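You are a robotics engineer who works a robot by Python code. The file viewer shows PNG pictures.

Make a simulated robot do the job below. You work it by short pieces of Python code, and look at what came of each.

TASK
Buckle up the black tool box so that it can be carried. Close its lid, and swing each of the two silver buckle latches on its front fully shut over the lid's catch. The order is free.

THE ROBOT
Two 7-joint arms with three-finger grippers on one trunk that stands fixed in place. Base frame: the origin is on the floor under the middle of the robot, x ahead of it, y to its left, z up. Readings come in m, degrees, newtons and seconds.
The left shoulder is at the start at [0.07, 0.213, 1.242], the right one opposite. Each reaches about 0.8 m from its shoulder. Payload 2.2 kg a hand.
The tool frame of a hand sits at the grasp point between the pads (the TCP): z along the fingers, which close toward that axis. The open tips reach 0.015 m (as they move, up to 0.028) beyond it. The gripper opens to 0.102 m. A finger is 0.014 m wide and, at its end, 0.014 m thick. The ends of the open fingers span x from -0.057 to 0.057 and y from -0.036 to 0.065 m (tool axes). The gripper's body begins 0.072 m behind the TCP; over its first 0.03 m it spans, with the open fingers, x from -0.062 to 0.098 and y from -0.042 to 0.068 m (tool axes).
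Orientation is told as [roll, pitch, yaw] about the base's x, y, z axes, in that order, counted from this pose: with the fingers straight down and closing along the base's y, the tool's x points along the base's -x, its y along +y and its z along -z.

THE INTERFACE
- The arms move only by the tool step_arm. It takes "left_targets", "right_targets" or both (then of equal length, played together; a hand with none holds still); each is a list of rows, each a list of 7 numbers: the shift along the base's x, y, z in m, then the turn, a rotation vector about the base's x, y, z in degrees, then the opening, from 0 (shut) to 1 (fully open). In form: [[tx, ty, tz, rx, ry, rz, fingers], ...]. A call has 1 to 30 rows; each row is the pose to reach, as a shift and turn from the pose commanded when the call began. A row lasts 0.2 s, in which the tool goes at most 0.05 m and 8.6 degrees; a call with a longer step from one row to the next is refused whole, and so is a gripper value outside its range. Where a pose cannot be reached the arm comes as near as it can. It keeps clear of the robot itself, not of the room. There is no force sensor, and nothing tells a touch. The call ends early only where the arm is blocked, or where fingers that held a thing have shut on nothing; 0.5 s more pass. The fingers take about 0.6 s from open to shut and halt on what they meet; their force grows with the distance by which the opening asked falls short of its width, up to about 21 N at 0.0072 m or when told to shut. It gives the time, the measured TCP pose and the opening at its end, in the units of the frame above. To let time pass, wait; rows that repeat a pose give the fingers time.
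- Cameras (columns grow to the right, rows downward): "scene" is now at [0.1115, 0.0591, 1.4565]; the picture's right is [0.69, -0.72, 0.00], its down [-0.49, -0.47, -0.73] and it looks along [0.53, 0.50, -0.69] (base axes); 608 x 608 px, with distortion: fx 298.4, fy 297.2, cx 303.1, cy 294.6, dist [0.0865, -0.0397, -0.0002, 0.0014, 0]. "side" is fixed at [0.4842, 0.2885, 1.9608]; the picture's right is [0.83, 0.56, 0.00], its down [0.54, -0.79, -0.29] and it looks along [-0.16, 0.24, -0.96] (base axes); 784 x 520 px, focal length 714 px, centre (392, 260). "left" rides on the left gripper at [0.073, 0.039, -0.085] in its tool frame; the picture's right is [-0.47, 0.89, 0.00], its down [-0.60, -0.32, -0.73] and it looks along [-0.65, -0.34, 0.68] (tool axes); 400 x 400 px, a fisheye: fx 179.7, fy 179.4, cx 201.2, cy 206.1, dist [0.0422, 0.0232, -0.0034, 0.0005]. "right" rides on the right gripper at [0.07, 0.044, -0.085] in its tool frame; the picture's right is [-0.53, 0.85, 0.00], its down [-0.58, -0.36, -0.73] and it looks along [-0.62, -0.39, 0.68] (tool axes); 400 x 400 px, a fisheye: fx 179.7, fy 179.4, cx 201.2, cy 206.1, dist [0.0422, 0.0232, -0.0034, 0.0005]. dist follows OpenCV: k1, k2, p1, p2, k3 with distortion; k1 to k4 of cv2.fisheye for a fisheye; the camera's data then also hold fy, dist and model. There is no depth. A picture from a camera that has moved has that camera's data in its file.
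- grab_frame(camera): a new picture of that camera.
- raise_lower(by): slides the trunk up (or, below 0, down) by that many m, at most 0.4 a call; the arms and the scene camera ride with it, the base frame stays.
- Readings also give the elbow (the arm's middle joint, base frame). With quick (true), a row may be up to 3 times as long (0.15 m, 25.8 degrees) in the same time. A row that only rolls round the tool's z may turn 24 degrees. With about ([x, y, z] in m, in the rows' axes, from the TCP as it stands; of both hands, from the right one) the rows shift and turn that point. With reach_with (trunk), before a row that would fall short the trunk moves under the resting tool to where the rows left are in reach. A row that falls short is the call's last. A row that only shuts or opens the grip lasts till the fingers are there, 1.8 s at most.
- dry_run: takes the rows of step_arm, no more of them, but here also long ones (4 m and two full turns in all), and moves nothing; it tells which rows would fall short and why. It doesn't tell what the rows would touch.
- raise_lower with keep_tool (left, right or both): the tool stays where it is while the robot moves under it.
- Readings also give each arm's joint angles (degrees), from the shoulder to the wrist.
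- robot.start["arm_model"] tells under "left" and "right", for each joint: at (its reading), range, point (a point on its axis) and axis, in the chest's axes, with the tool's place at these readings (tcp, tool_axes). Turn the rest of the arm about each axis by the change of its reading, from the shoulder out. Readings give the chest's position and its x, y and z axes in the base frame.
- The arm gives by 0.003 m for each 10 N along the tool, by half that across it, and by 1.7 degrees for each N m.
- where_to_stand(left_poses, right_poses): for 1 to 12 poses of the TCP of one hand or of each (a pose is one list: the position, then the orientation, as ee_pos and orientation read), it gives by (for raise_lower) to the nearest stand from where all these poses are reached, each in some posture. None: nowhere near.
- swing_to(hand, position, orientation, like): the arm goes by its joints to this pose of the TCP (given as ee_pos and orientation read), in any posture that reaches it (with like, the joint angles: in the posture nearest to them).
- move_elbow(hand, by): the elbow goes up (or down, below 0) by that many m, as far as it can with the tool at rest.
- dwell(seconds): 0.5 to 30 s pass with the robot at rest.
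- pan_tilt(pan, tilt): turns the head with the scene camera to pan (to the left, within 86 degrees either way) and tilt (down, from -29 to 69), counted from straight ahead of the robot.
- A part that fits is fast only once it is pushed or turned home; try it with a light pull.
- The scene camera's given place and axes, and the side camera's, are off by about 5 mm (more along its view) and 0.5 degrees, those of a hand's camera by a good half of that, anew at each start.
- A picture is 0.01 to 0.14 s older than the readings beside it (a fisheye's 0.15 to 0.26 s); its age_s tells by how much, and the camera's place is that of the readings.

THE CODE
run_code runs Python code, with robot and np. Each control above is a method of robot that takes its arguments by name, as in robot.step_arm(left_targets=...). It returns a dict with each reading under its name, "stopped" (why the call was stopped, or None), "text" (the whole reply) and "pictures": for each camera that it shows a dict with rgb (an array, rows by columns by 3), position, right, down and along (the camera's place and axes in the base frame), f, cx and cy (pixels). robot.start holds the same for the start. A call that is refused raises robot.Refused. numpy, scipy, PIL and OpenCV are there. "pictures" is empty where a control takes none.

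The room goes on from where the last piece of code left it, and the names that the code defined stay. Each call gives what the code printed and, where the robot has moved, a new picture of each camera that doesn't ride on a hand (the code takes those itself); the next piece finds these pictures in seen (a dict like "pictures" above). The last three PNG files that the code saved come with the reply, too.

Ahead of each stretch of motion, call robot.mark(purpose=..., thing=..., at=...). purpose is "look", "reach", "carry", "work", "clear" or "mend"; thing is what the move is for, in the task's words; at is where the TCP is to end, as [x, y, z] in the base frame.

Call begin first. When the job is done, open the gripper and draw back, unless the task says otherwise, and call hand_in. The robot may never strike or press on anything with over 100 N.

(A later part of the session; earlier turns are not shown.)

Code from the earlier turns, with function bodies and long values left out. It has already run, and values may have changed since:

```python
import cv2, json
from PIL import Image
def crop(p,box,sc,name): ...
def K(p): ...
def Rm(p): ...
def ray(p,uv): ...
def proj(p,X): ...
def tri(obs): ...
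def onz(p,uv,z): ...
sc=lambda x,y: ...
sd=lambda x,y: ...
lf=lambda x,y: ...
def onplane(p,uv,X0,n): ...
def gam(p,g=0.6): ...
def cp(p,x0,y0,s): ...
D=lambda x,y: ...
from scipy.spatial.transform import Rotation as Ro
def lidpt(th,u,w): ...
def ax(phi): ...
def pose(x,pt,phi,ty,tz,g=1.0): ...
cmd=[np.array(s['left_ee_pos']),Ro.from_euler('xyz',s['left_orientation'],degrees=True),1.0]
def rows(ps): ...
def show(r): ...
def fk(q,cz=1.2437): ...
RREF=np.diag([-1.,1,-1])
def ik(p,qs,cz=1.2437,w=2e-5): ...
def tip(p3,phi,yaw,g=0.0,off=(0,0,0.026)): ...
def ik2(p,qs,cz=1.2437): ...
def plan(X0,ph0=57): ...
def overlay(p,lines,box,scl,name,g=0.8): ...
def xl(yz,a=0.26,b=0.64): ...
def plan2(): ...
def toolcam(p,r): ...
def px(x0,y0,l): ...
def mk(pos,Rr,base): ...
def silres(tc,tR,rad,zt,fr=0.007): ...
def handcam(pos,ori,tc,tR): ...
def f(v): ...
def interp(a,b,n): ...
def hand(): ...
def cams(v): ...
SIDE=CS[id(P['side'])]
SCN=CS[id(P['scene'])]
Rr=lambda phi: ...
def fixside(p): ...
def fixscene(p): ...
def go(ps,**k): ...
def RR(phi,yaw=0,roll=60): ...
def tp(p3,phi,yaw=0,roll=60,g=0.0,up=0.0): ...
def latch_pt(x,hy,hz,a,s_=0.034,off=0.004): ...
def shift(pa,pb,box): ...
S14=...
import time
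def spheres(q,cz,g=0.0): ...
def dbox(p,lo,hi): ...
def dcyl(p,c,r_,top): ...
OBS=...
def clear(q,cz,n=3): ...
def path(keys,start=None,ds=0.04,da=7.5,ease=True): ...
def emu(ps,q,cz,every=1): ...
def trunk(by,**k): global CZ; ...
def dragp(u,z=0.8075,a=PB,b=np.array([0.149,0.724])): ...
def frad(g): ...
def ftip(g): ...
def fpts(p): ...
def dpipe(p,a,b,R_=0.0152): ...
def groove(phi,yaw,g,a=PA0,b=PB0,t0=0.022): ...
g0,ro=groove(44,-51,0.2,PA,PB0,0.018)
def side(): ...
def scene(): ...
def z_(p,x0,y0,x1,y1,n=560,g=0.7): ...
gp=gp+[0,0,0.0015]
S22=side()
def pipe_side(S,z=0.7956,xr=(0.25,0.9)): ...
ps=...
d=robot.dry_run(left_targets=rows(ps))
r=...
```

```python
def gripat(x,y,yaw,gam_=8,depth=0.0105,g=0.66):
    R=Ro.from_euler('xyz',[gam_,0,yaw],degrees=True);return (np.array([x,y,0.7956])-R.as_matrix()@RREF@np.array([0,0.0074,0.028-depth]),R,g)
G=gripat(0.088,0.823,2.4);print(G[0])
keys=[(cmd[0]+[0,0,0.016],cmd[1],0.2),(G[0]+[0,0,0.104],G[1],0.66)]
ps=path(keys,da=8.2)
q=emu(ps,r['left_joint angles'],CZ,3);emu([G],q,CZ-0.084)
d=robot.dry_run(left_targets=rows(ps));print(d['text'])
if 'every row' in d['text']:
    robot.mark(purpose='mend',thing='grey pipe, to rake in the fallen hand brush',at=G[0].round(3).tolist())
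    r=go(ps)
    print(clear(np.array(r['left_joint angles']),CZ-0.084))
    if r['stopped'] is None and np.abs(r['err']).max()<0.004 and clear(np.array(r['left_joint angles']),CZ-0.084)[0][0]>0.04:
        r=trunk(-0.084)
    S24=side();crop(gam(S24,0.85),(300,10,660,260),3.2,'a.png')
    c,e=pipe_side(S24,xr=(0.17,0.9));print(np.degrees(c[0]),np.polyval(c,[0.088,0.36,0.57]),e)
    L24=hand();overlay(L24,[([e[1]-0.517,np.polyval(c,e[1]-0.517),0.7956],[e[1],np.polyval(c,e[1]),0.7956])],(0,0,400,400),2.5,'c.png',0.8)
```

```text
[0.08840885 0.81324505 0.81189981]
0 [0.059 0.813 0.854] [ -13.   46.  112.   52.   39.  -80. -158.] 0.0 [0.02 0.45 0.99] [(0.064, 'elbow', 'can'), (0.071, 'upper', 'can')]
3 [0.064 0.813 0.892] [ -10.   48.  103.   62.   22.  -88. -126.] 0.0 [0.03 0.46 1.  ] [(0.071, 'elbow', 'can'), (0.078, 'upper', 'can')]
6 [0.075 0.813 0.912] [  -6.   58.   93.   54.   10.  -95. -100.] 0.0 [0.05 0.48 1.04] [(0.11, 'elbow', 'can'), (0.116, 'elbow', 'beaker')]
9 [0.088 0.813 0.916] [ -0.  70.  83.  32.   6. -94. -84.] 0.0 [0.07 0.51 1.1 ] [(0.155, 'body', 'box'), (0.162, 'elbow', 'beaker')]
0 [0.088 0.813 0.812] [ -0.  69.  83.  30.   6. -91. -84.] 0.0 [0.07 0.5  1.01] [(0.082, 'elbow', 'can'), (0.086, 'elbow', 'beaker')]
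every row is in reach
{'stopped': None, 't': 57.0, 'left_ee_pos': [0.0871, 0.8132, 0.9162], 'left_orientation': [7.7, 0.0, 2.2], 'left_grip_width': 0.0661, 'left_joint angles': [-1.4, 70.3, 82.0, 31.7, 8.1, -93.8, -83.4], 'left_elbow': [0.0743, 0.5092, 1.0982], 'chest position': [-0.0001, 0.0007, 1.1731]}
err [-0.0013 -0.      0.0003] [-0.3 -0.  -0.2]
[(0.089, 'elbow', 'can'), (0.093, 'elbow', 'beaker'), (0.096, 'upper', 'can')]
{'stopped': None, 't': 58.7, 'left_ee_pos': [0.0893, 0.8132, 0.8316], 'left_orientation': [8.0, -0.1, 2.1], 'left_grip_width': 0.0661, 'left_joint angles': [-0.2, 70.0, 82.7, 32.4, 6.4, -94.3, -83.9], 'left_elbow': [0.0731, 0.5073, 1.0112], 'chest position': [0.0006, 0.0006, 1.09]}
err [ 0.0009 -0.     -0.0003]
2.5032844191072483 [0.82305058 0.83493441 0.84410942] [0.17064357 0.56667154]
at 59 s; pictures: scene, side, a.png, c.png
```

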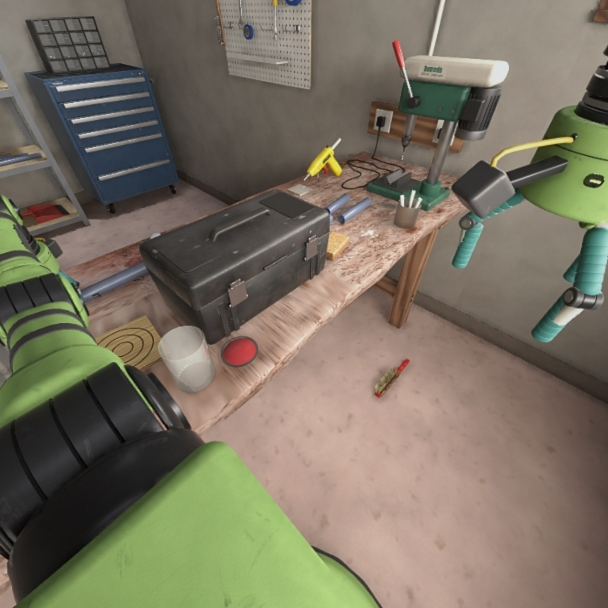

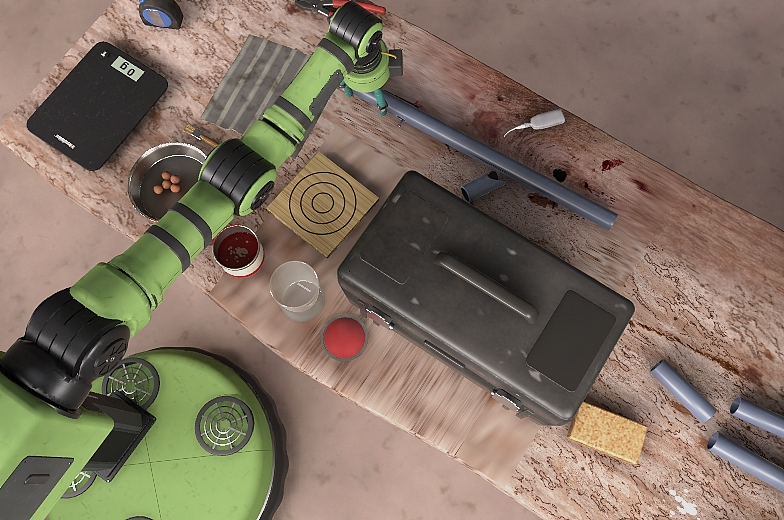

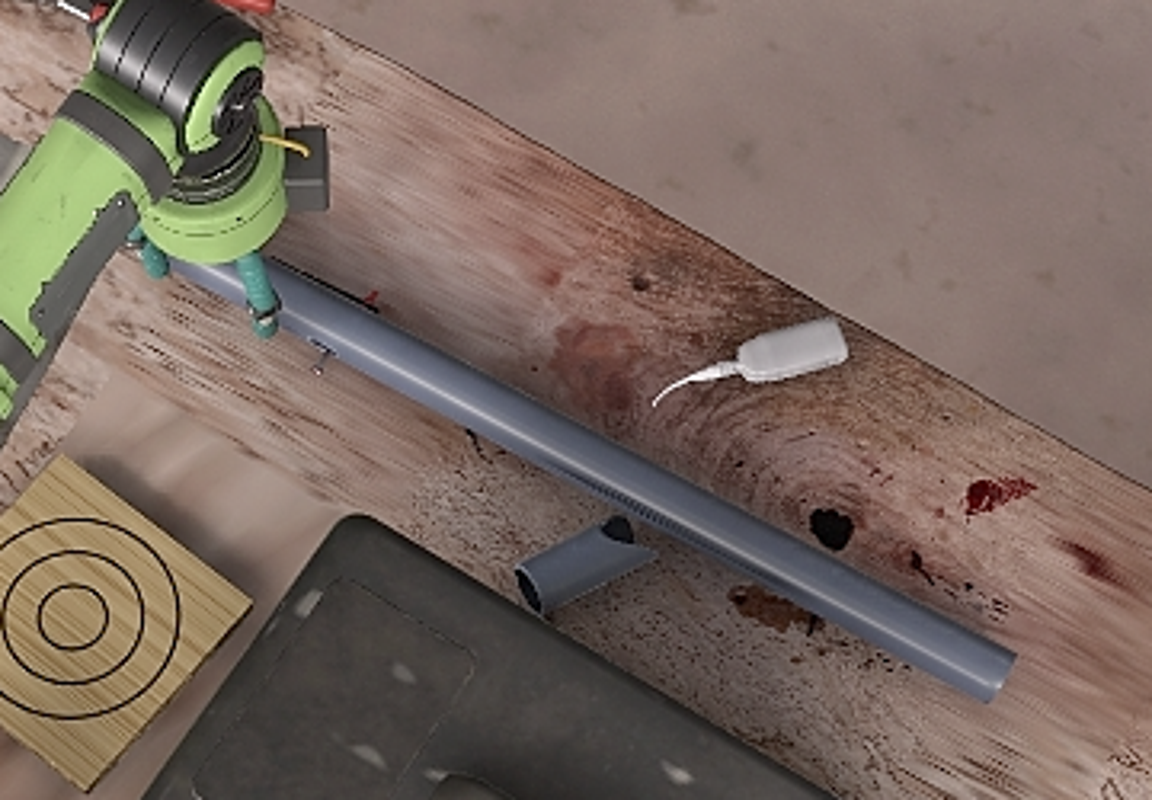

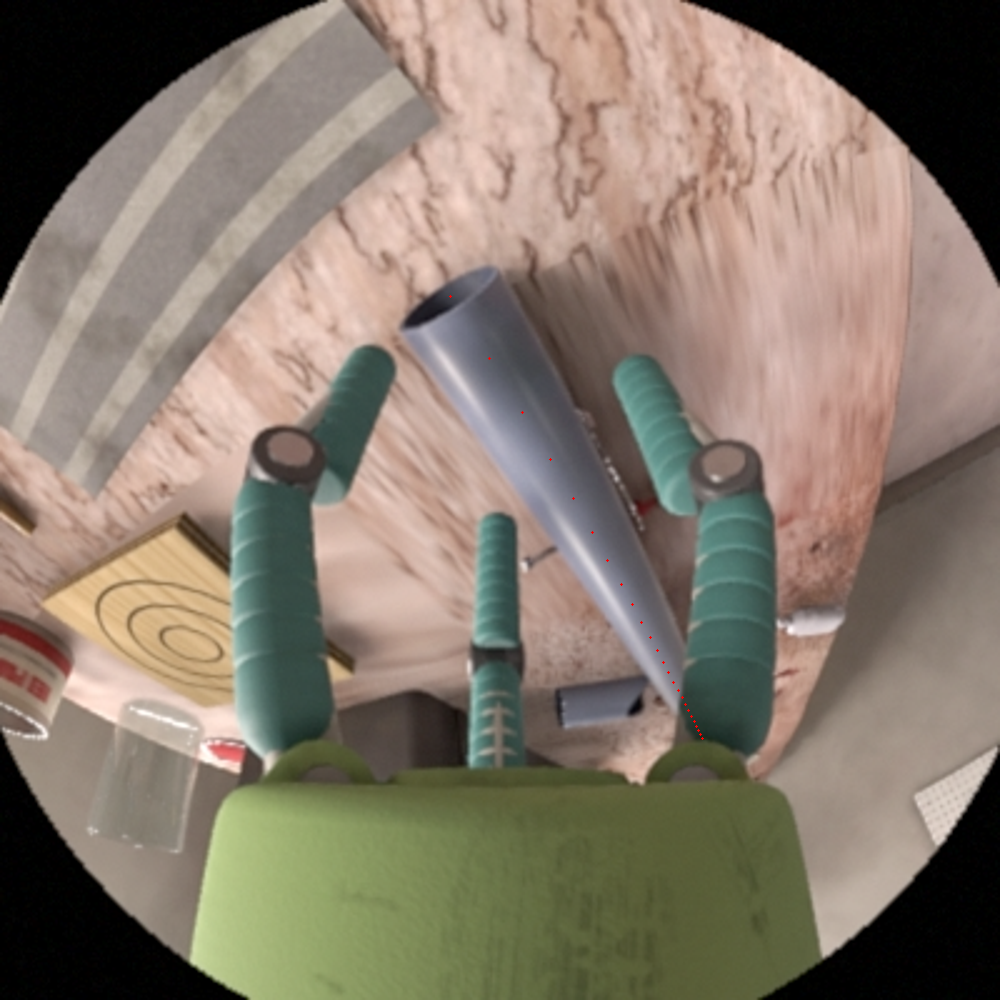

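```python
r=go([(G[0]+[0,0,0.009],G[1],0.66),(G[0]+[0,0,0.002],G[1],0.66),(G[0],G[1],0.66)])
if r['stopped'] is None and np.abs(r['err']).max()<0.003:
    r=go([(G[0],G[1],0.0),(G[0],G[1],0.0)])
    L25=hand()
    if r['stopped'] is None and 0.035<r['left_grip_width']<0.052:
        r=go([(G[0]+[0,0.001,dz],G[1],0.0) for dz in (0.004,0.011,0.019,0.025)])
L26=hand()
def pipe_line(p): 
    R=p[1].as_matrix()@RREF;return (p[0]+R@np.array([0.038,0.0074,0.0175]),p[0]+R@np.array([-0.479,0.0074,0.0175]))
overlay(L26,[pipe_line(cmd)],(0,0,400,400),2.5,'c.png',0.8)
overlay(side(),[pipe_line(cmd)],(300,10,660,260),3.2,'a.png',0.85)
overlay(scene(),[pipe_line(cmd)],(20,170,340,350),3.5,'b.png',0.85)
```

```text
{'stopped': None, 't': 59.7, 'left_ee_pos': [0.0888, 0.8136, 0.8122], 'left_orientation': [8.0, -0.1, 2.1], 'left_grip_width': 0.0661, 'left_joint angles': [0.1, 69.1, 82.2, 30.0, 6.5, -91.0, -84.0], 'left_elbow': [0.0766, 0.5038, 1.0076], 'chest position': [0.0007, 0.0007, 1.09]}
err [0.0004 0.0004 0.0003] [ 0.  -0.1 -0.3]
{'stopped': None, 't': 60.6, 'left_ee_pos': [0.0889, 0.8137, 0.8122], 'left_orientation': [7.9, -0.1, 2.3], 'left_grip_width': 0.0445, 'left_joint angles': [0.1, 69.0, 82.3, 30.2, 6.4, -91.0, -83.9], 'left_elbow': [0.0766, 0.5038, 1.0076], 'chest position': [0.0007, 0.0008, 1.09]}
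err [0.0005 0.0005 0.0003] [-0.1 -0.1 -0.1]
{'stopped': None, 't': 62.0, 'left_ee_pos': [0.0883, 0.8143, 0.8367], 'left_orientation': [7.9, 0.1, 2.2], 'left_grip_width': 0.0442, 'left_joint angles': [-0.2, 70.6, 82.5, 32.0, 6.5, -94.6, -83.8], 'left_elbow': [0.0748, 0.508, 1.0175], 'chest position': [0.0008, 0.001, 1.09]}
err [-0.0001  0.0001 -0.0002] [-0.1  0.1 -0.2]
at 62 s; pictures: scene, side, c.png, a.png, b.png
```

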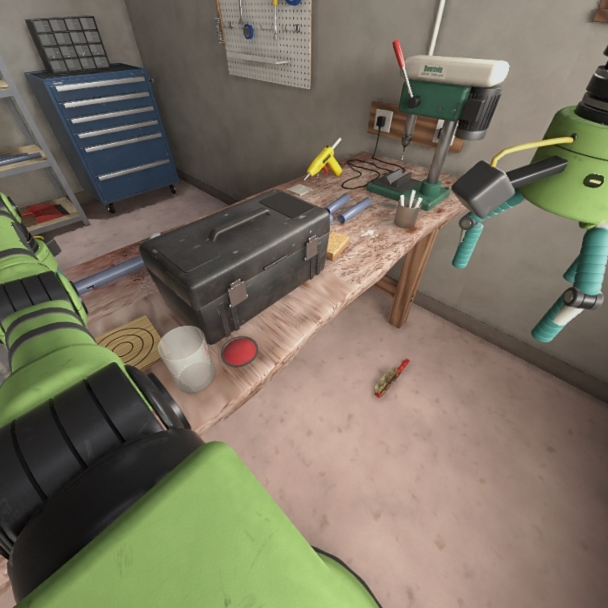

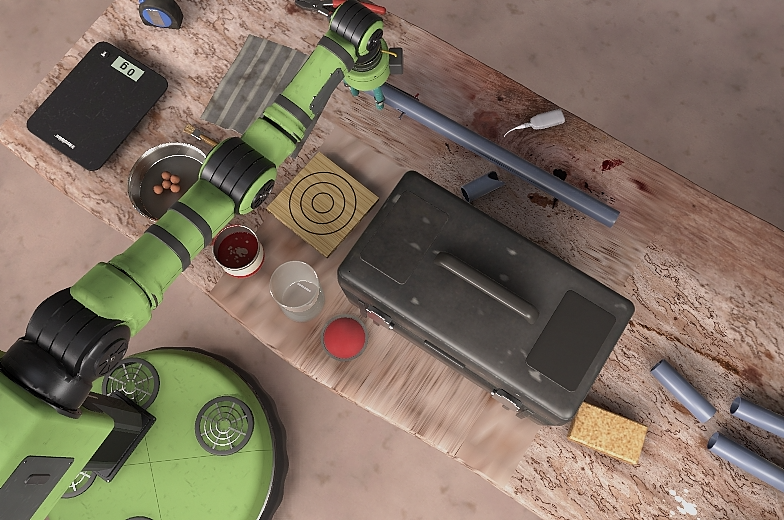

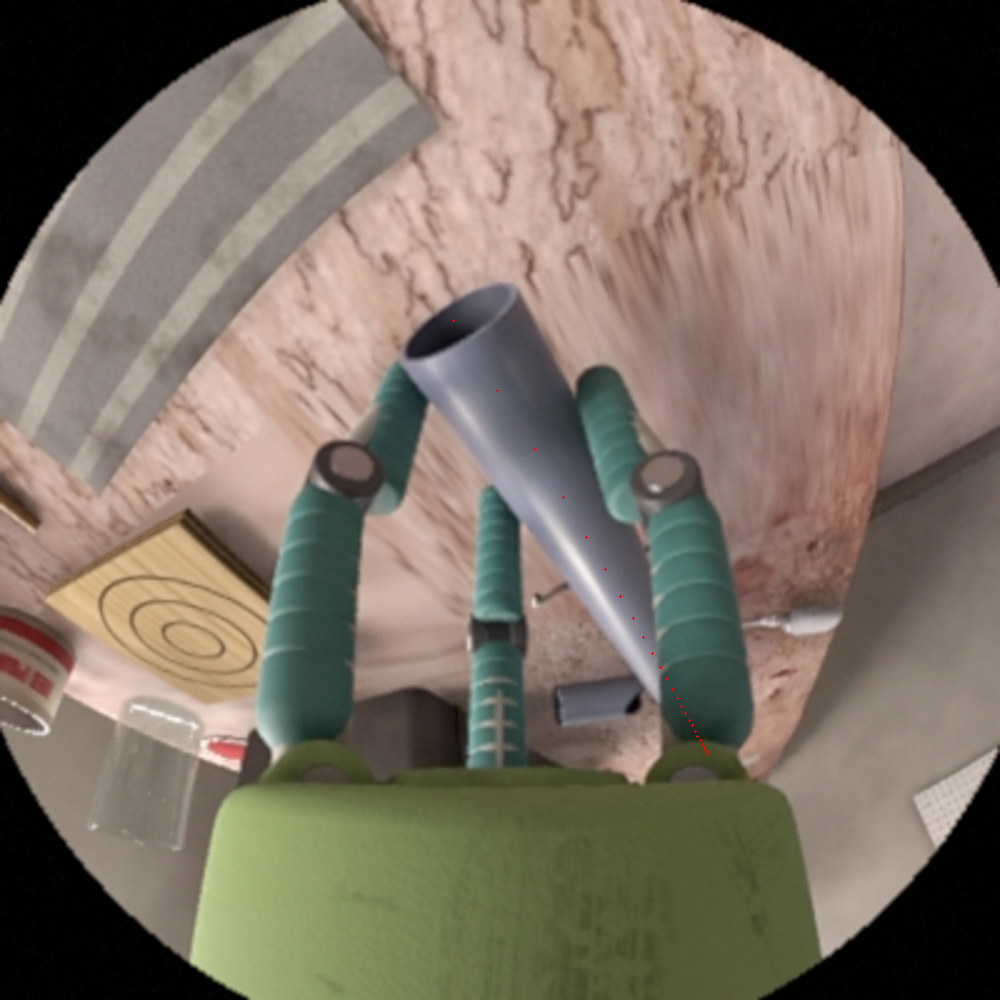

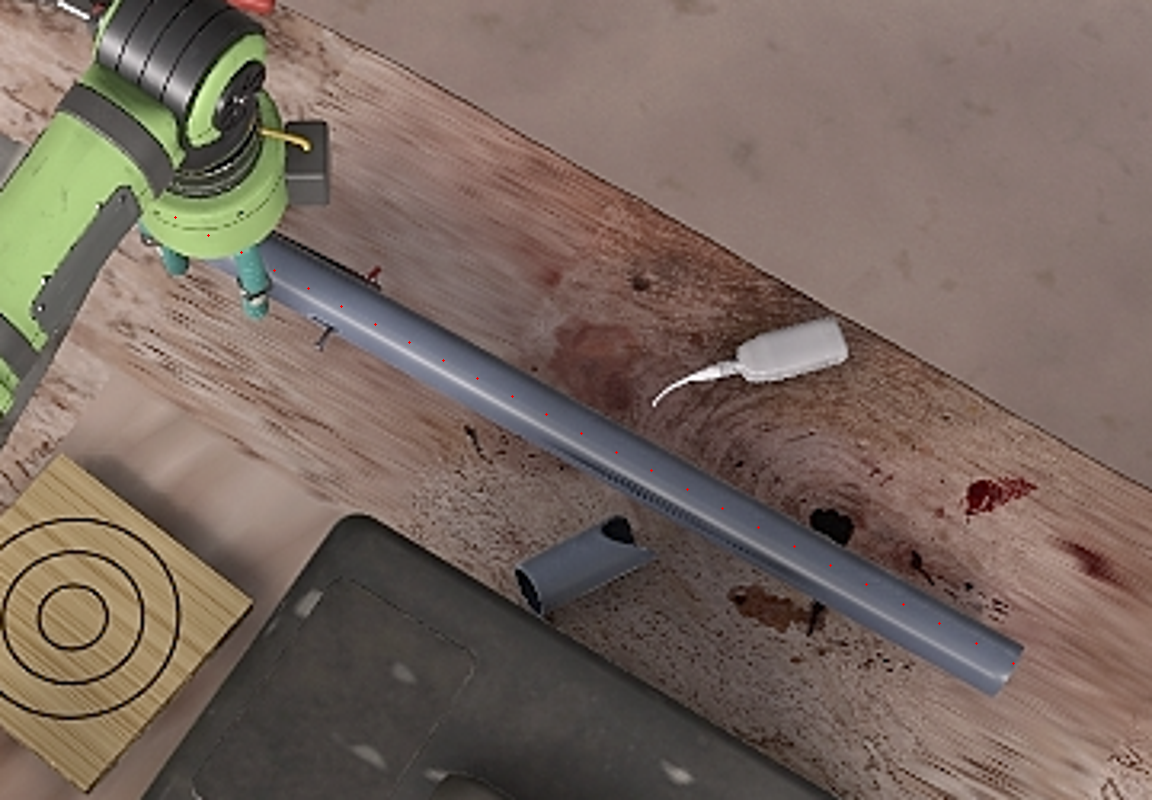

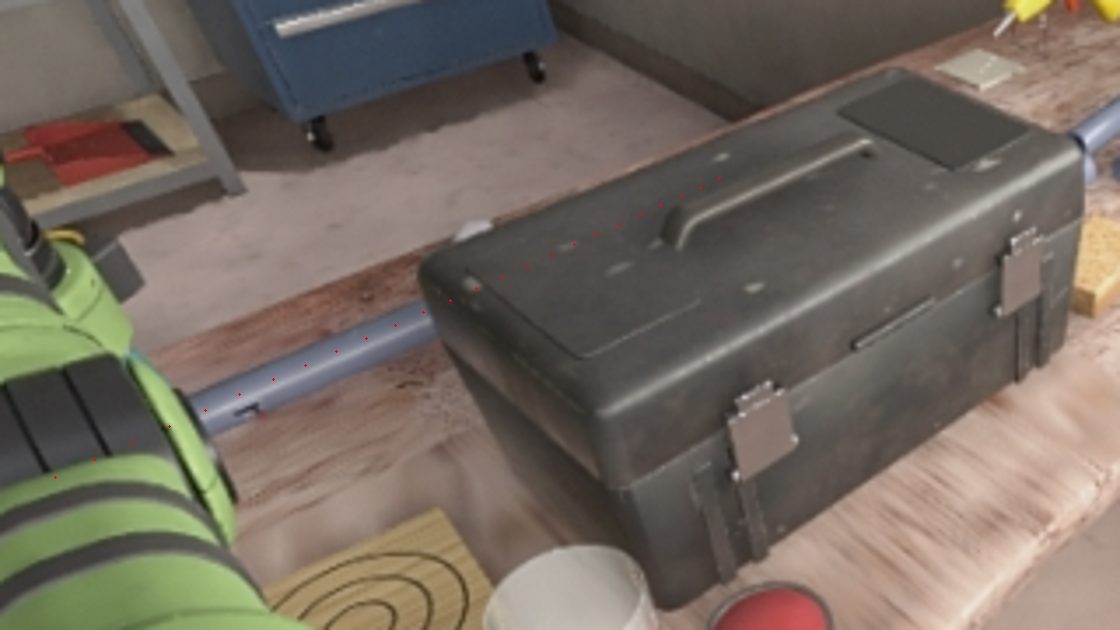

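```python
def sag(S):
    a,b=pipe_line(cmd);c,e=pipe_side(S,z=a[2],xr=(0.2,0.9));return round(np.degrees(c[0]),2),round(np.polyval(c,0.088),4)
print(sag(side()))
r=go([(G[0]+[0,0.001,dz],G[1],0.0) for dz in (0.031,0.041,0.05,0.055)])
print(sag(side()));L27=hand()
Image.fromarray(np.hstack([cv2.resize(gam(p,0.8)[100:300,150:280],None,fx=3.2,fy=3.2,interpolation=cv2.INTER_CUBIC) for p in (L25,L26,L27)])).save('c.png')
```

```text
(np.float64(1.5), np.float64(0.8251))
{'stopped': None, 't': 63.3, 'left_ee_pos': [0.0886, 0.8136, 0.8654], 'left_orientation': [7.8, -0.3, 2.2], 'left_grip_width': 0.0442, 'left_joint angles': [-0.4, 73.1, 83.2, 32.9, 6.5, -98.0, -84.0], 'left_elbow': [0.069, 0.5085, 1.0291], 'chest position': [0.0008, 0.001, 1.09]}
err [ 0.0002 -0.0006 -0.0015] [-0.2 -0.3 -0.2]
(np.float64(1.1), np.float64(0.8242))
at 63 s; pictures: scene, side, c.png
```

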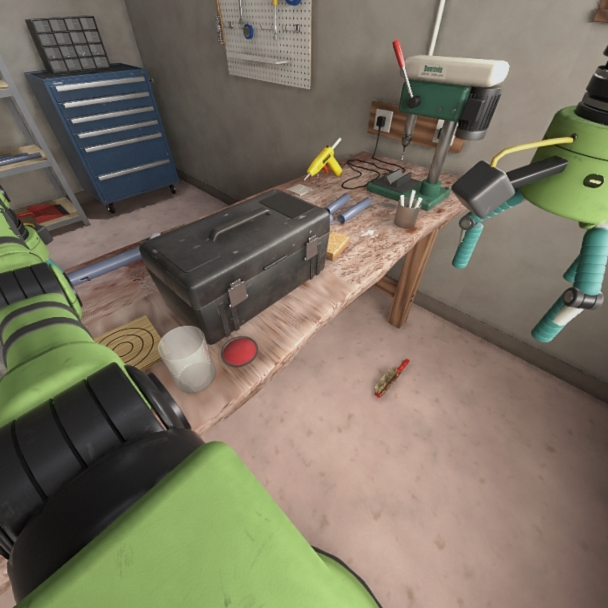

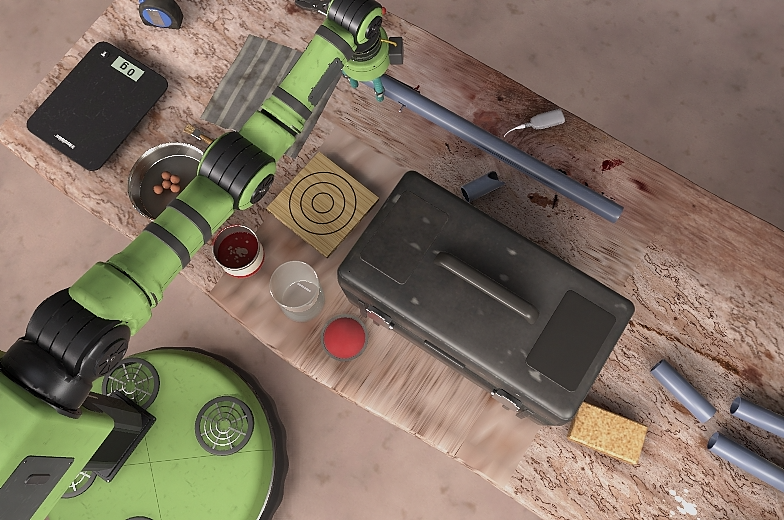

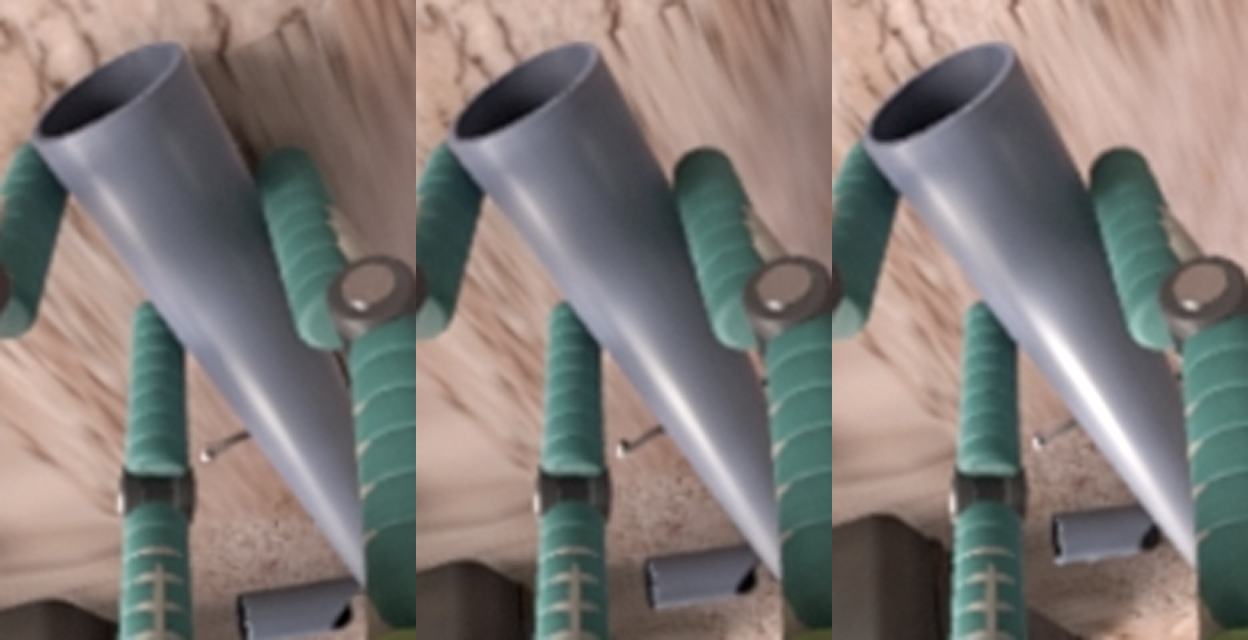

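```python
def pinpos(p,box=(205,225,225,250)):
    x0,y0,x1,y1=box;g=cv2.resize(cv2.cvtColor(p['rgb'],cv2.COLOR_RGB2GRAY)[y0:y1,x0:x1].astype(np.float32),None,fx=8,fy=8,interpolation=cv2.INTER_CUBIC);j,i=np.unravel_index(cv2.GaussianBlur(g,(0,0),4).argmax(),g.shape);return round(x0+i/8,2),round(y0+j/8,2)
L28=hand();print([pinpos(p) for p in (L25,L26,L27,L28)],sag(side()))
time.sleep(1.0)
L29=hand();print(pinpos(L29),sag(side()))
```

```text
[(np.float64(213.62), np.float64(243.0)), (np.float64(213.5), np.float64(241.5)), (np.float64(213.5), np.float64(238.62)), (np.float64(213.5), np.float64(238.62))] (np.float64(1.1), np.float64(0.8242))
(np.float64(213.5), np.float64(238.62)) (np.float64(1.09), np.float64(0.8243))
at 63 s; pictures: none, as the robot has not moved
```

```python
r=robot.dwell(seconds=1.0);show(r)
L29=hand();print(pinpos(L29),sag(side()))
```

```text
{'stopped': None, 't': 64.3, 'left_ee_pos': [0.0886, 0.8137, 0.8655], 'left_orientation': [7.8, -0.3, 2.2], 'left_grip_width': 0.0442, 'left_joint angles': [-0.4, 73.1, 83.2, 32.9, 6.5, -98.0, -84.0], 'left_elbow': [0.069, 0.5085, 1.0291], 'chest position': [0.0008, 0.0011, 1.09]}
(np.float64(213.5), np.float64(238.25)) (np.float64(1.0), np.float64(0.8243))
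at 64 s; pictures: scene, side
```

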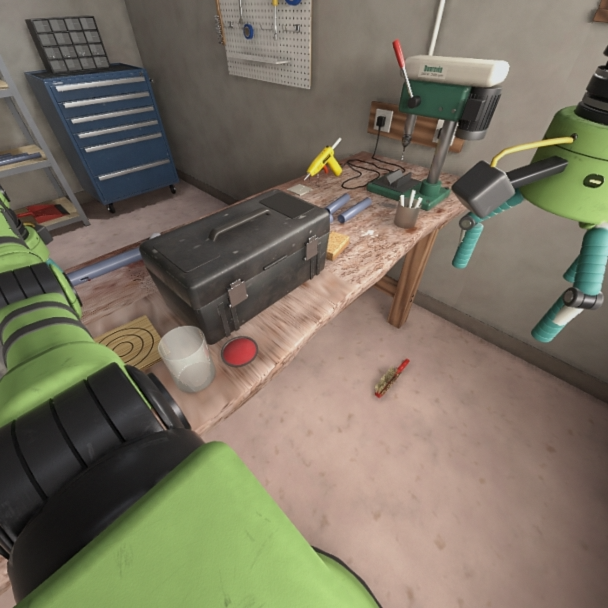

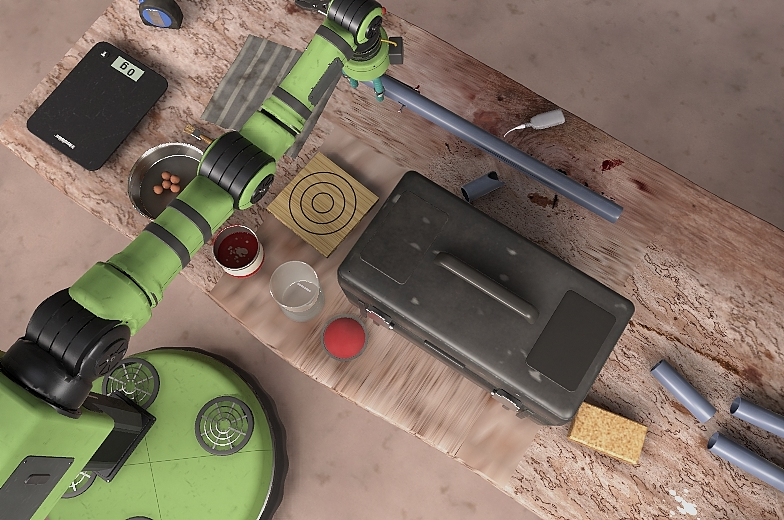

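```python
E=lambda *a:Ro.from_euler('xyz',a,degrees=True)
def pipe_clear(p,sag_=7):
    R=p[1].as_matrix()@RREF;a=p[0]+R@np.array([0,0.0074,0.0175]);u=R@np.array([-np.cos(np.radians(sag_)),0,np.sin(np.radians(sag_))])
    return min((round(float(f_(a+u*t)-0.016),3),k) for t in np.linspace(-0.04,0.48,27) for k,f_ in OBS.items()),(a+u*0.479).round(3)
st=(cmd[0]+[0,0,0.16],cmd[1],0.0)
keys=[(np.array([0.13,0.81,1.085]),E(48,-3,0),0.0),(np.array([0.27,0.72,1.11]),E(76,-3,-5),0.0),(np.array([0.47,0.5,1.11]),E(78,-3,-8),0.0),(np.array([0.59,0.26,1.08]),E(78,-3,-9),0.0)]
ps=path(keys,start=st,da=8,ds=0.042);print(len(ps))
q=emu(ps,r['left_joint angles'],CZ+0.16,2)
for p in ps[::3]+[ps[-1]]:print(pipe_clear(p))
for cz in (1.0,0.9,0.8,0.7,0.464): print(cz,clear(q,cz))
W0=(np.array([0.56,0.40,0.06]),E(0,0,0),0.0)
st2=(ps[-1][0]+[0,0,0.464-1.25],ps[-1][1],0.0)
q=emu(path([W0],start=st2),q,0.464,3)
q=emu([(W0[0],E(0,0,-a),0) for a in (30,60,90)],q,0.464)
```

```text
25
0 [0.089 0.814 1.034] [  -1.   67.   85.   46.    6. -101.  -83.] 0.0 [0.07 0.5  1.16] [(0.208, 'elbow', 'box'), (0.209, 'body', 'box')]
2 [0.1   0.813 1.059] [  -2.   55.   85.   72.    5. -100.  -82.] 0.0 [0.07 0.48 1.1 ] [(0.165, 'elbow', 'beaker'), (0.169, 'elbow', 'box')]
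4 [0.121 0.811 1.08 ] [ -1.  46.  82.  89.   3. -92. -79.] 0.0 [0.07 0.45 1.06] [(0.125, 'elbow', 'beaker'), (0.132, 'upper', 'beaker')]
6 [0.168 0.791 1.097] [ -0.  37.  74. 102.  -3. -81. -73.] 0.0 [0.08 0.42 1.03] [(0.09, 'elbow', 'beaker'), (0.097, 'upper', 'beaker')]
8 [0.235 0.747 1.108] [  2.  28.  61. 112. -15. -74. -64.] 0.0 [0.09 0.38 1.  ] [(0.066, 'elbow', 'beaker'), (0.073, 'elbow', 'can')]
10 [0.298 0.697 1.11 ] [  6.  22.  48. 116. -30. -71. -57.] 0.0 [0.12 0.34 0.98] [(0.056, 'elbow', 'beaker'), (0.063, 'upper', 'beaker')]
12 [0.356 0.641 1.11 ] [ 12.  17.  36. 117. -42. -75. -53.] 0.0 [0.15 0.32 0.98] [(0.058, 'elbow', 'beaker'), (0.065, 'upper', 'beaker')]
14 [0.41  0.581 1.11 ] [ 18.  12.  24. 114. -54. -78. -49.] 0.0 [0.19 0.29 0.98] [(0.077, 'elbow', 'beaker'), (0.084, 'upper', 'beaker')]
16 [0.459 0.516 1.11 ] [ 23.   6.  14. 109. -65. -82. -45.] 0.0 [0.21 0.25 0.99] [(0.108, 'elbow', 'beaker'), (0.115, 'upper', 'beaker')]
18 [0.502 0.448 1.108] [ 28.   0.   5. 102. -74. -86. -39.] 0.0 [0.24 0.22 1.  ] [(0.147, 'elbow', 'beaker'), (0.154, 'upper', 'beaker')]
20 [0.54  0.378 1.099] [ 33.  -6.  -1.  90. -81. -90. -31.] 0.0 [0.26 0.18 1.01] [(0.19, 'elbow', 'beaker'), (0.197, 'upper', 'beaker')]
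22 [0.573 0.305 1.088] [ 39. -12.  -5.  75. -86. -95. -22.] 0.0 [0.28 0.14 1.04] [(0.236, 'elbow', 'beaker'), (0.243, 'upper', 'beaker')]
24 [0.59 0.26 1.08] [ 44. -16.  -7.  63. -87. -98. -15.] 0.0 [0.29 0.12 1.06] [(0.267, 'elbow', 'beaker'), (0.273, 'upper', 'beaker')]
((0.133, 'box'), array([0.564, 0.856, 0.965]))
((0.159, 'box'), array([0.586, 0.87 , 1.031]))
((0.167, 'box'), array([0.647, 0.845, 1.09 ]))
((0.145, 'box'), array([0.747, 0.757, 1.123]))
((0.121, 'handle'), array([0.837, 0.665, 1.125]))
((0.106, 'handle'), array([0.916, 0.563, 1.126]))
((0.136, 'box'), array([0.983, 0.455, 1.124]))
((0.157, 'box'), array([1.039, 0.345, 1.11 ]))
((0.207, 'box'), array([1.071, 0.26 , 1.096]))
((0.207, 'box'), array([1.071, 0.26 , 1.096]))
1.0 [(0.159, 'body', 'bench'), (0.16, 'upper', 'bench'), (0.163, 'elbow', 'bench')]
0.9 [(0.118, 'upper', 'bench'), (0.133, 'cam', 'bench'), (0.139, 'upper', 'can')]
0.8 [(0.081, 'upper', 'bench'), (0.133, 'cam', 'bench'), (0.136, 'upper', 'can')]
0.7 [(0.079, 'upper', 'bench'), (0.152, 'upper', 'can'), (0.159, 'cam', 'bench')]
0.464 [(0.199, 'upper', 'bench'), (0.214, 'elbow', 'floor'), (0.221, 'upper', 'floor')]
0 [0.588 0.267 0.282] [ 43. -17.  -5.  65. -85. -97. -15.] 0.0 [0.29 0.12 0.27] [(0.199, 'upper', 'bench'), (0.212, 'elbow', 'floor')]
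3 [0.58  0.306 0.217] [ 42. -16.   8.  72. -70. -95. -20.] 0.0 [0.29 0.14 0.27] [(0.199, 'upper', 'bench'), (0.205, 'elbow', 'floor')]
6 [0.572 0.345 0.151] [ 44. -12.  23.  72. -53. -94. -27.] 0.0 [0.3  0.16 0.27] [(0.193, 'body', 'floor'), (0.199, 'upper', 'bench')]
9 [0.563 0.384 0.086] [ 49.  -2.  39.  58. -36. -93. -32.] 0.0 [0.31 0.22 0.28] [(0.149, 'body', 'floor'), (0.16, 'cam', 'floor')]
11 [0.56 0.4  0.06] [ 52.   5.  44.  45. -31. -90. -34.] 0.0 [0.32 0.26 0.3 ] [(0.126, 'body', 'floor'), (0.13, 'cam', 'floor')]
0 [0.56 0.4  0.06] [ 51.   6.  39.  45. -26. -91. -62.] 0.0 [0.32 0.26 0.29] [(0.126, 'body', 'floor'), (0.13, 'cam', 'floor')]
1 [0.56 0.4  0.06] [ 50.   8.  34.  45. -21. -92. -90.] 0.0 [0.31 0.27 0.29] [(0.126, 'body', 'floor'), (0.13, 'cam', 'floor')]
2 [0.56 0.4  0.06] [  49.   10.   29.   45.  -15.  -93. -117.] 0.0 [0.31 0.28 0.29] [(0.126, 'body', 'floor'), (0.13, 'cam', 'floor')]
at 64 s; pictures: none, as the robot has not moved
```

```python
C29=scene()
lev=tri([(SCN,(386,106)),(C29,(397,43))]);print('drill lever',lev,'chuck',tri([(SCN,(395,190)),(C29,(404,152))]),'glue gun',tri([(SCN,(336,177)),(C29,(340,139))]))
if lev[0][0]>1.12:
    robot.mark(purpose='mend',thing='grey pipe, to rake in the fallen hand brush',at=ps[-1][0].round(3).tolist())
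    r=trunk(0.16);print(pinpos(hand()))
    d=robot.dry_run(left_targets=rows(ps));print(d['text'])
    if 'every row' in d['text'] and r['left_grip_width']>0.04 and pinpos(hand())[1]>234:
        r=go(ps[:9]);print(pinpos(hand()))
L30=hand();overlay(L30,[pipe_line(cmd)],(0,0,400,400),2.5,'c.png',0.8)
```

```text
drill lever (array([1.132 , 0.6637, 1.2264]), [0.0002, 0.0002]) chuck (array([1.3079, 0.6532, 0.8937]), [0.0005, 0.0005]) glue gun (array([1.1903, 0.8873, 0.922 ]), [0.0019, 0.0019])
{'stopped': None, 't': 67.0, 'left_ee_pos': [0.0882, 0.813, 1.0243], 'left_orientation': [7.8, -0.3, 2.2], 'left_grip_width': 0.0442, 'left_joint angles': [0.2, 72.7, 83.3, 33.6, 5.9, -98.3, -84.1], 'left_elbow': [0.0745, 0.51, 1.1859], 'chest position': [0.0008, 0.0007, 1.2491]}
err [-0.0002 -0.0012 -0.0026]
(np.float64(224.88), np.float64(225.0))
every row is in reach
at 67 s; pictures: scene, side, c.png
```

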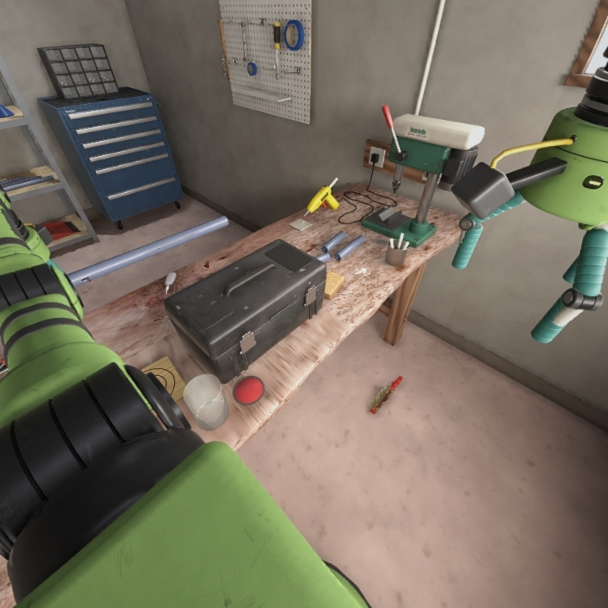

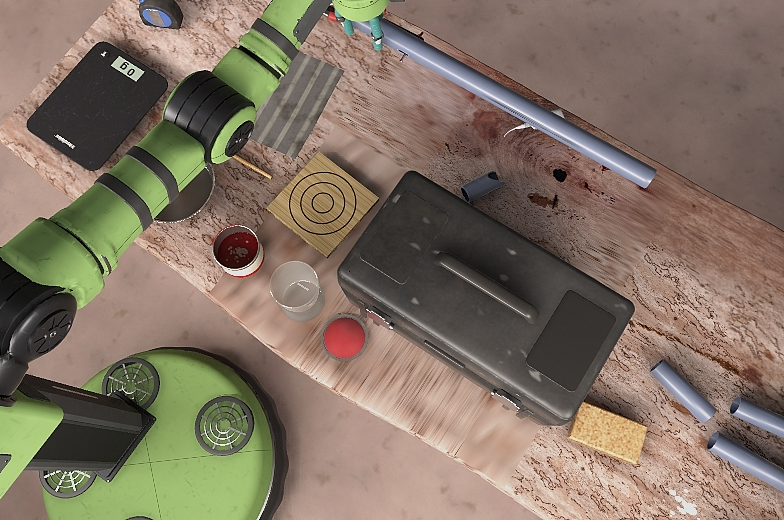

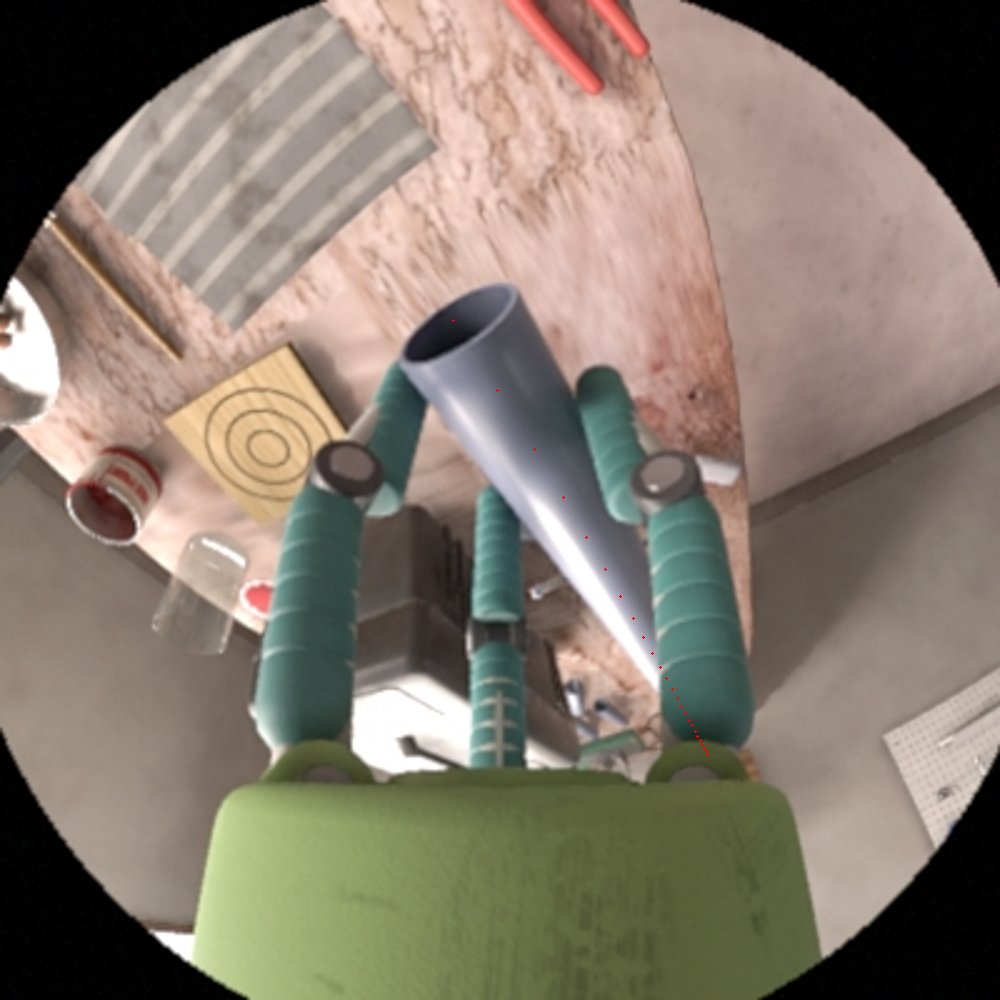

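```python
fe=tri([(fixside(seen['side']),(650,177)),(fixscene(seen['scene']),(226,220.5))]);R=cmd[1].as_matrix()@RREF;print(fe,R.T@(fe[0]-cmd[0]))
r=go(ps)
L31=hand();overlay(L31,[pipe_line(cmd)],(0,0,400,400),2.5,'c.png',0.9)
qn=np.array(r['left_joint angles'])
for cz in (1.0,0.9,0.8,0.7,0.464): print(cz,clear(qn,cz))
```

```text
(array([0.5686, 0.8466, 0.9793]), [0.0023, 0.0023]) [-0.48112482  0.00547473  0.04883702]
{'stopped': None, 't': 72.4, 'left_ee_pos': [0.5905, 0.259, 1.0797], 'left_orientation': [78.1, -2.9, -9.0], 'left_grip_width': 0.0439, 'left_joint angles': [44.0, -17.0, -6.1, 62.6, -88.0, -97.6, -14.3], 'left_elbow': [0.2904, 0.1234, 1.0617], 'chest position': [0.0008, 0.0002, 1.2491]}
err [ 0.0005 -0.001  -0.0003] [0.1 0.1 0. ]
1.0 [(0.16, 'body', 'bench'), (0.162, 'upper', 'bench'), (0.166, 'cam', 'bench')]
0.9 [(0.118, 'upper', 'bench'), (0.134, 'cam', 'bench'), (0.139, 'upper', 'can')]
0.8 [(0.081, 'upper', 'bench'), (0.134, 'cam', 'bench'), (0.136, 'upper', 'can')]
0.7 [(0.079, 'upper', 'bench'), (0.152, 'upper', 'can'), (0.16, 'cam', 'bench')]
0.464 [(0.199, 'upper', 'bench'), (0.215, 'elbow', 'floor'), (0.222, 'upper', 'floor')]
at 72 s; pictures: scene, side, c.png
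```

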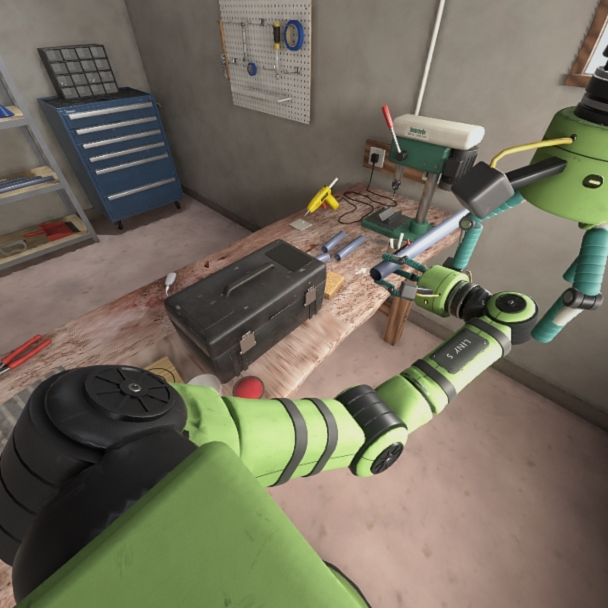

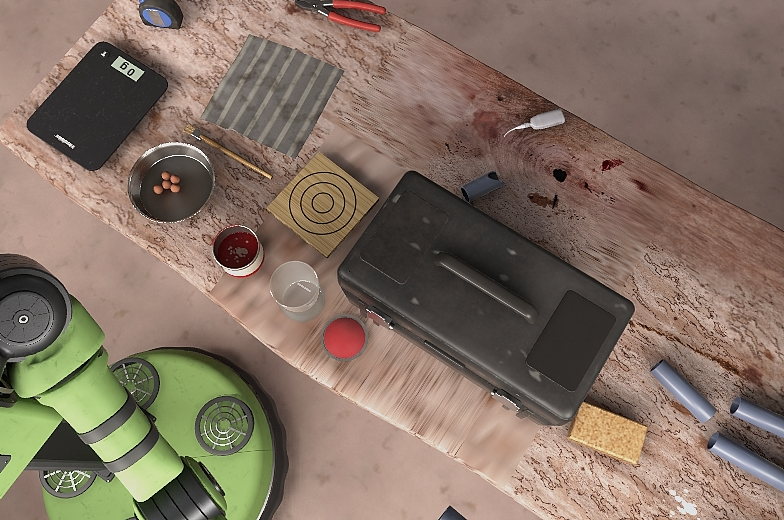

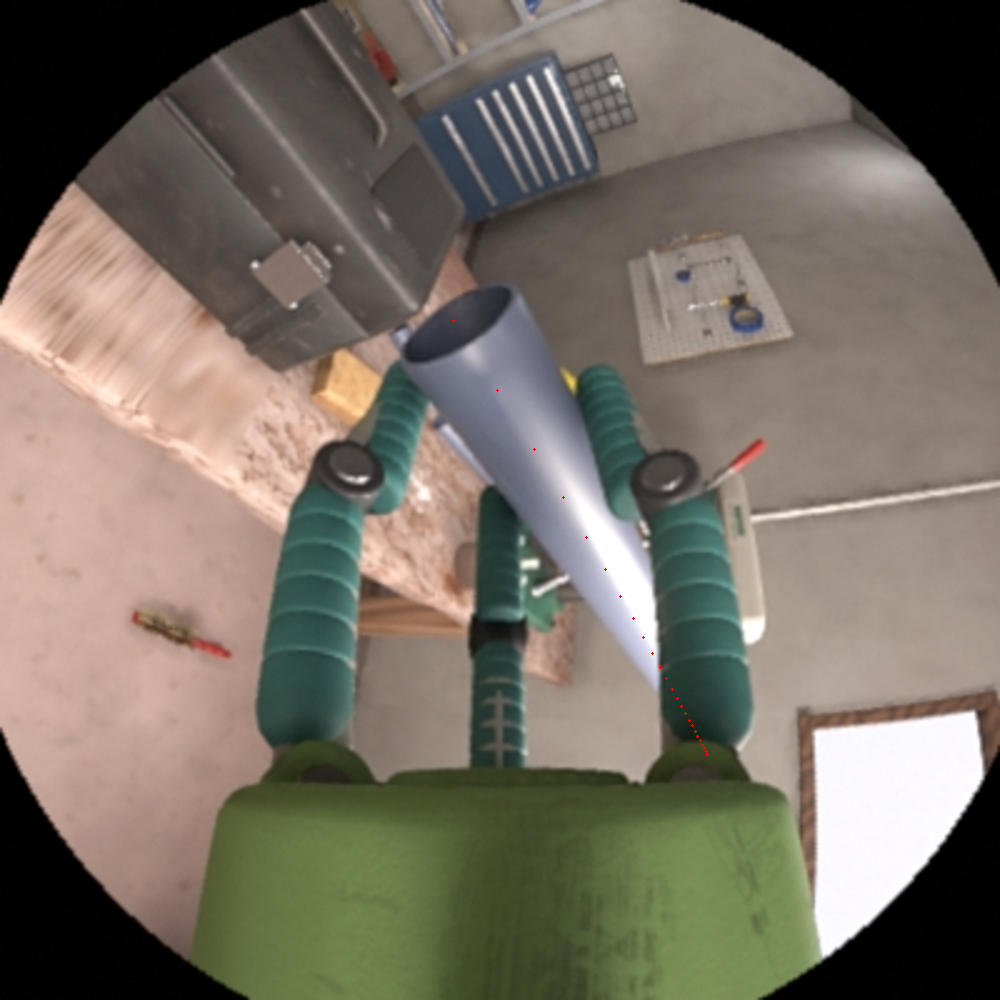

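```python
robot.mark(purpose='mend',thing='fallen hand brush',at=[0.56,0.40,0.06])
r=trunk(-0.39)
if r['stopped'] is None and np.abs(r['err']).max()<0.005 and r['left_grip_width']>0.04:
    L32=hand();C32=scene()
    r=trunk(-0.385)
print(r['text'])
L33=hand();crop(gam(L33,0.9),(0,0,400,400),2.5,'c.png')
C33=scene();crop(gam(C33,0.9),(0,0,608,608),1.8,'b.png')
R33=robot.grab_frame(camera='right')['pictures']['right'];crop(R33,(0,0,400,400),2.5,'a.png')
```

```text
{'stopped': None, 't': 77.6, 'left_ee_pos': [0.5912, 0.2596, 0.6906], 'left_orientation': [78.1, -2.9, -9.0], 'left_grip_width': 0.0439, 'left_joint angles': [44.3, -16.5, -6.7, 62.6, -87.3, -97.9, -14.5], 'left_elbow': [0.2933, 0.1225, 0.6705], 'chest position': [-0.0001, -0.0001, 0.8593]}
err [ 0.0012 -0.0004  0.0006]
{'stopped': None, 't': 82.7, 'left_ee_pos': [0.5893, 0.26, 0.3049], 'left_orientation': [78.1, -2.9, -9.0], 'left_grip_width': 0.0439, 'left_joint angles': [44.2, -16.6, -6.6, 62.7, -87.4, -97.9, -14.5], 'left_elbow': [0.2894, 0.1239, 0.2872], 'chest position': [-0.0002, -0.0005, 0.4745]}
err [-0.0007  0.     -0.0001]
t: 82.7
left_ee_pos: [0.5893, 0.26, 0.3049]
left_orientation: [78.1, -2.9, -9.0]
left_grip_width: 0.0439
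left_joint angles: [44.2, -16.6, -6.6, 62.7, -87.4, -97.9, -14.5]
left_elbow: [0.2894, 0.1239, 0.2872]
right_ee_pos: [0.4096, 0.0615, 0.5115]
right_orientation: [0.0, 0.0, 0.1]
right_grip_width: 0.0994
right_joint angles: [115.7, -0.1, -73.8, 72.1, -68.8, 111.8, -99.9]
right_elbow: [0.3377, -0.1858, 0.61]
trunk travel left (down, up): [-0.012, 0.928]
chest position: [-0.0002, -0.0005, 0.4745]
chest axes: [[1.0, 0.0, -0.0003], [0.0, 1.0, -0.0001], [0.0003, 0.0001, 1.0]]
head pan, tilt: [43.8, 43.2]
at 83 s; pictures: scene, side, c.png, b.png, a.png
```

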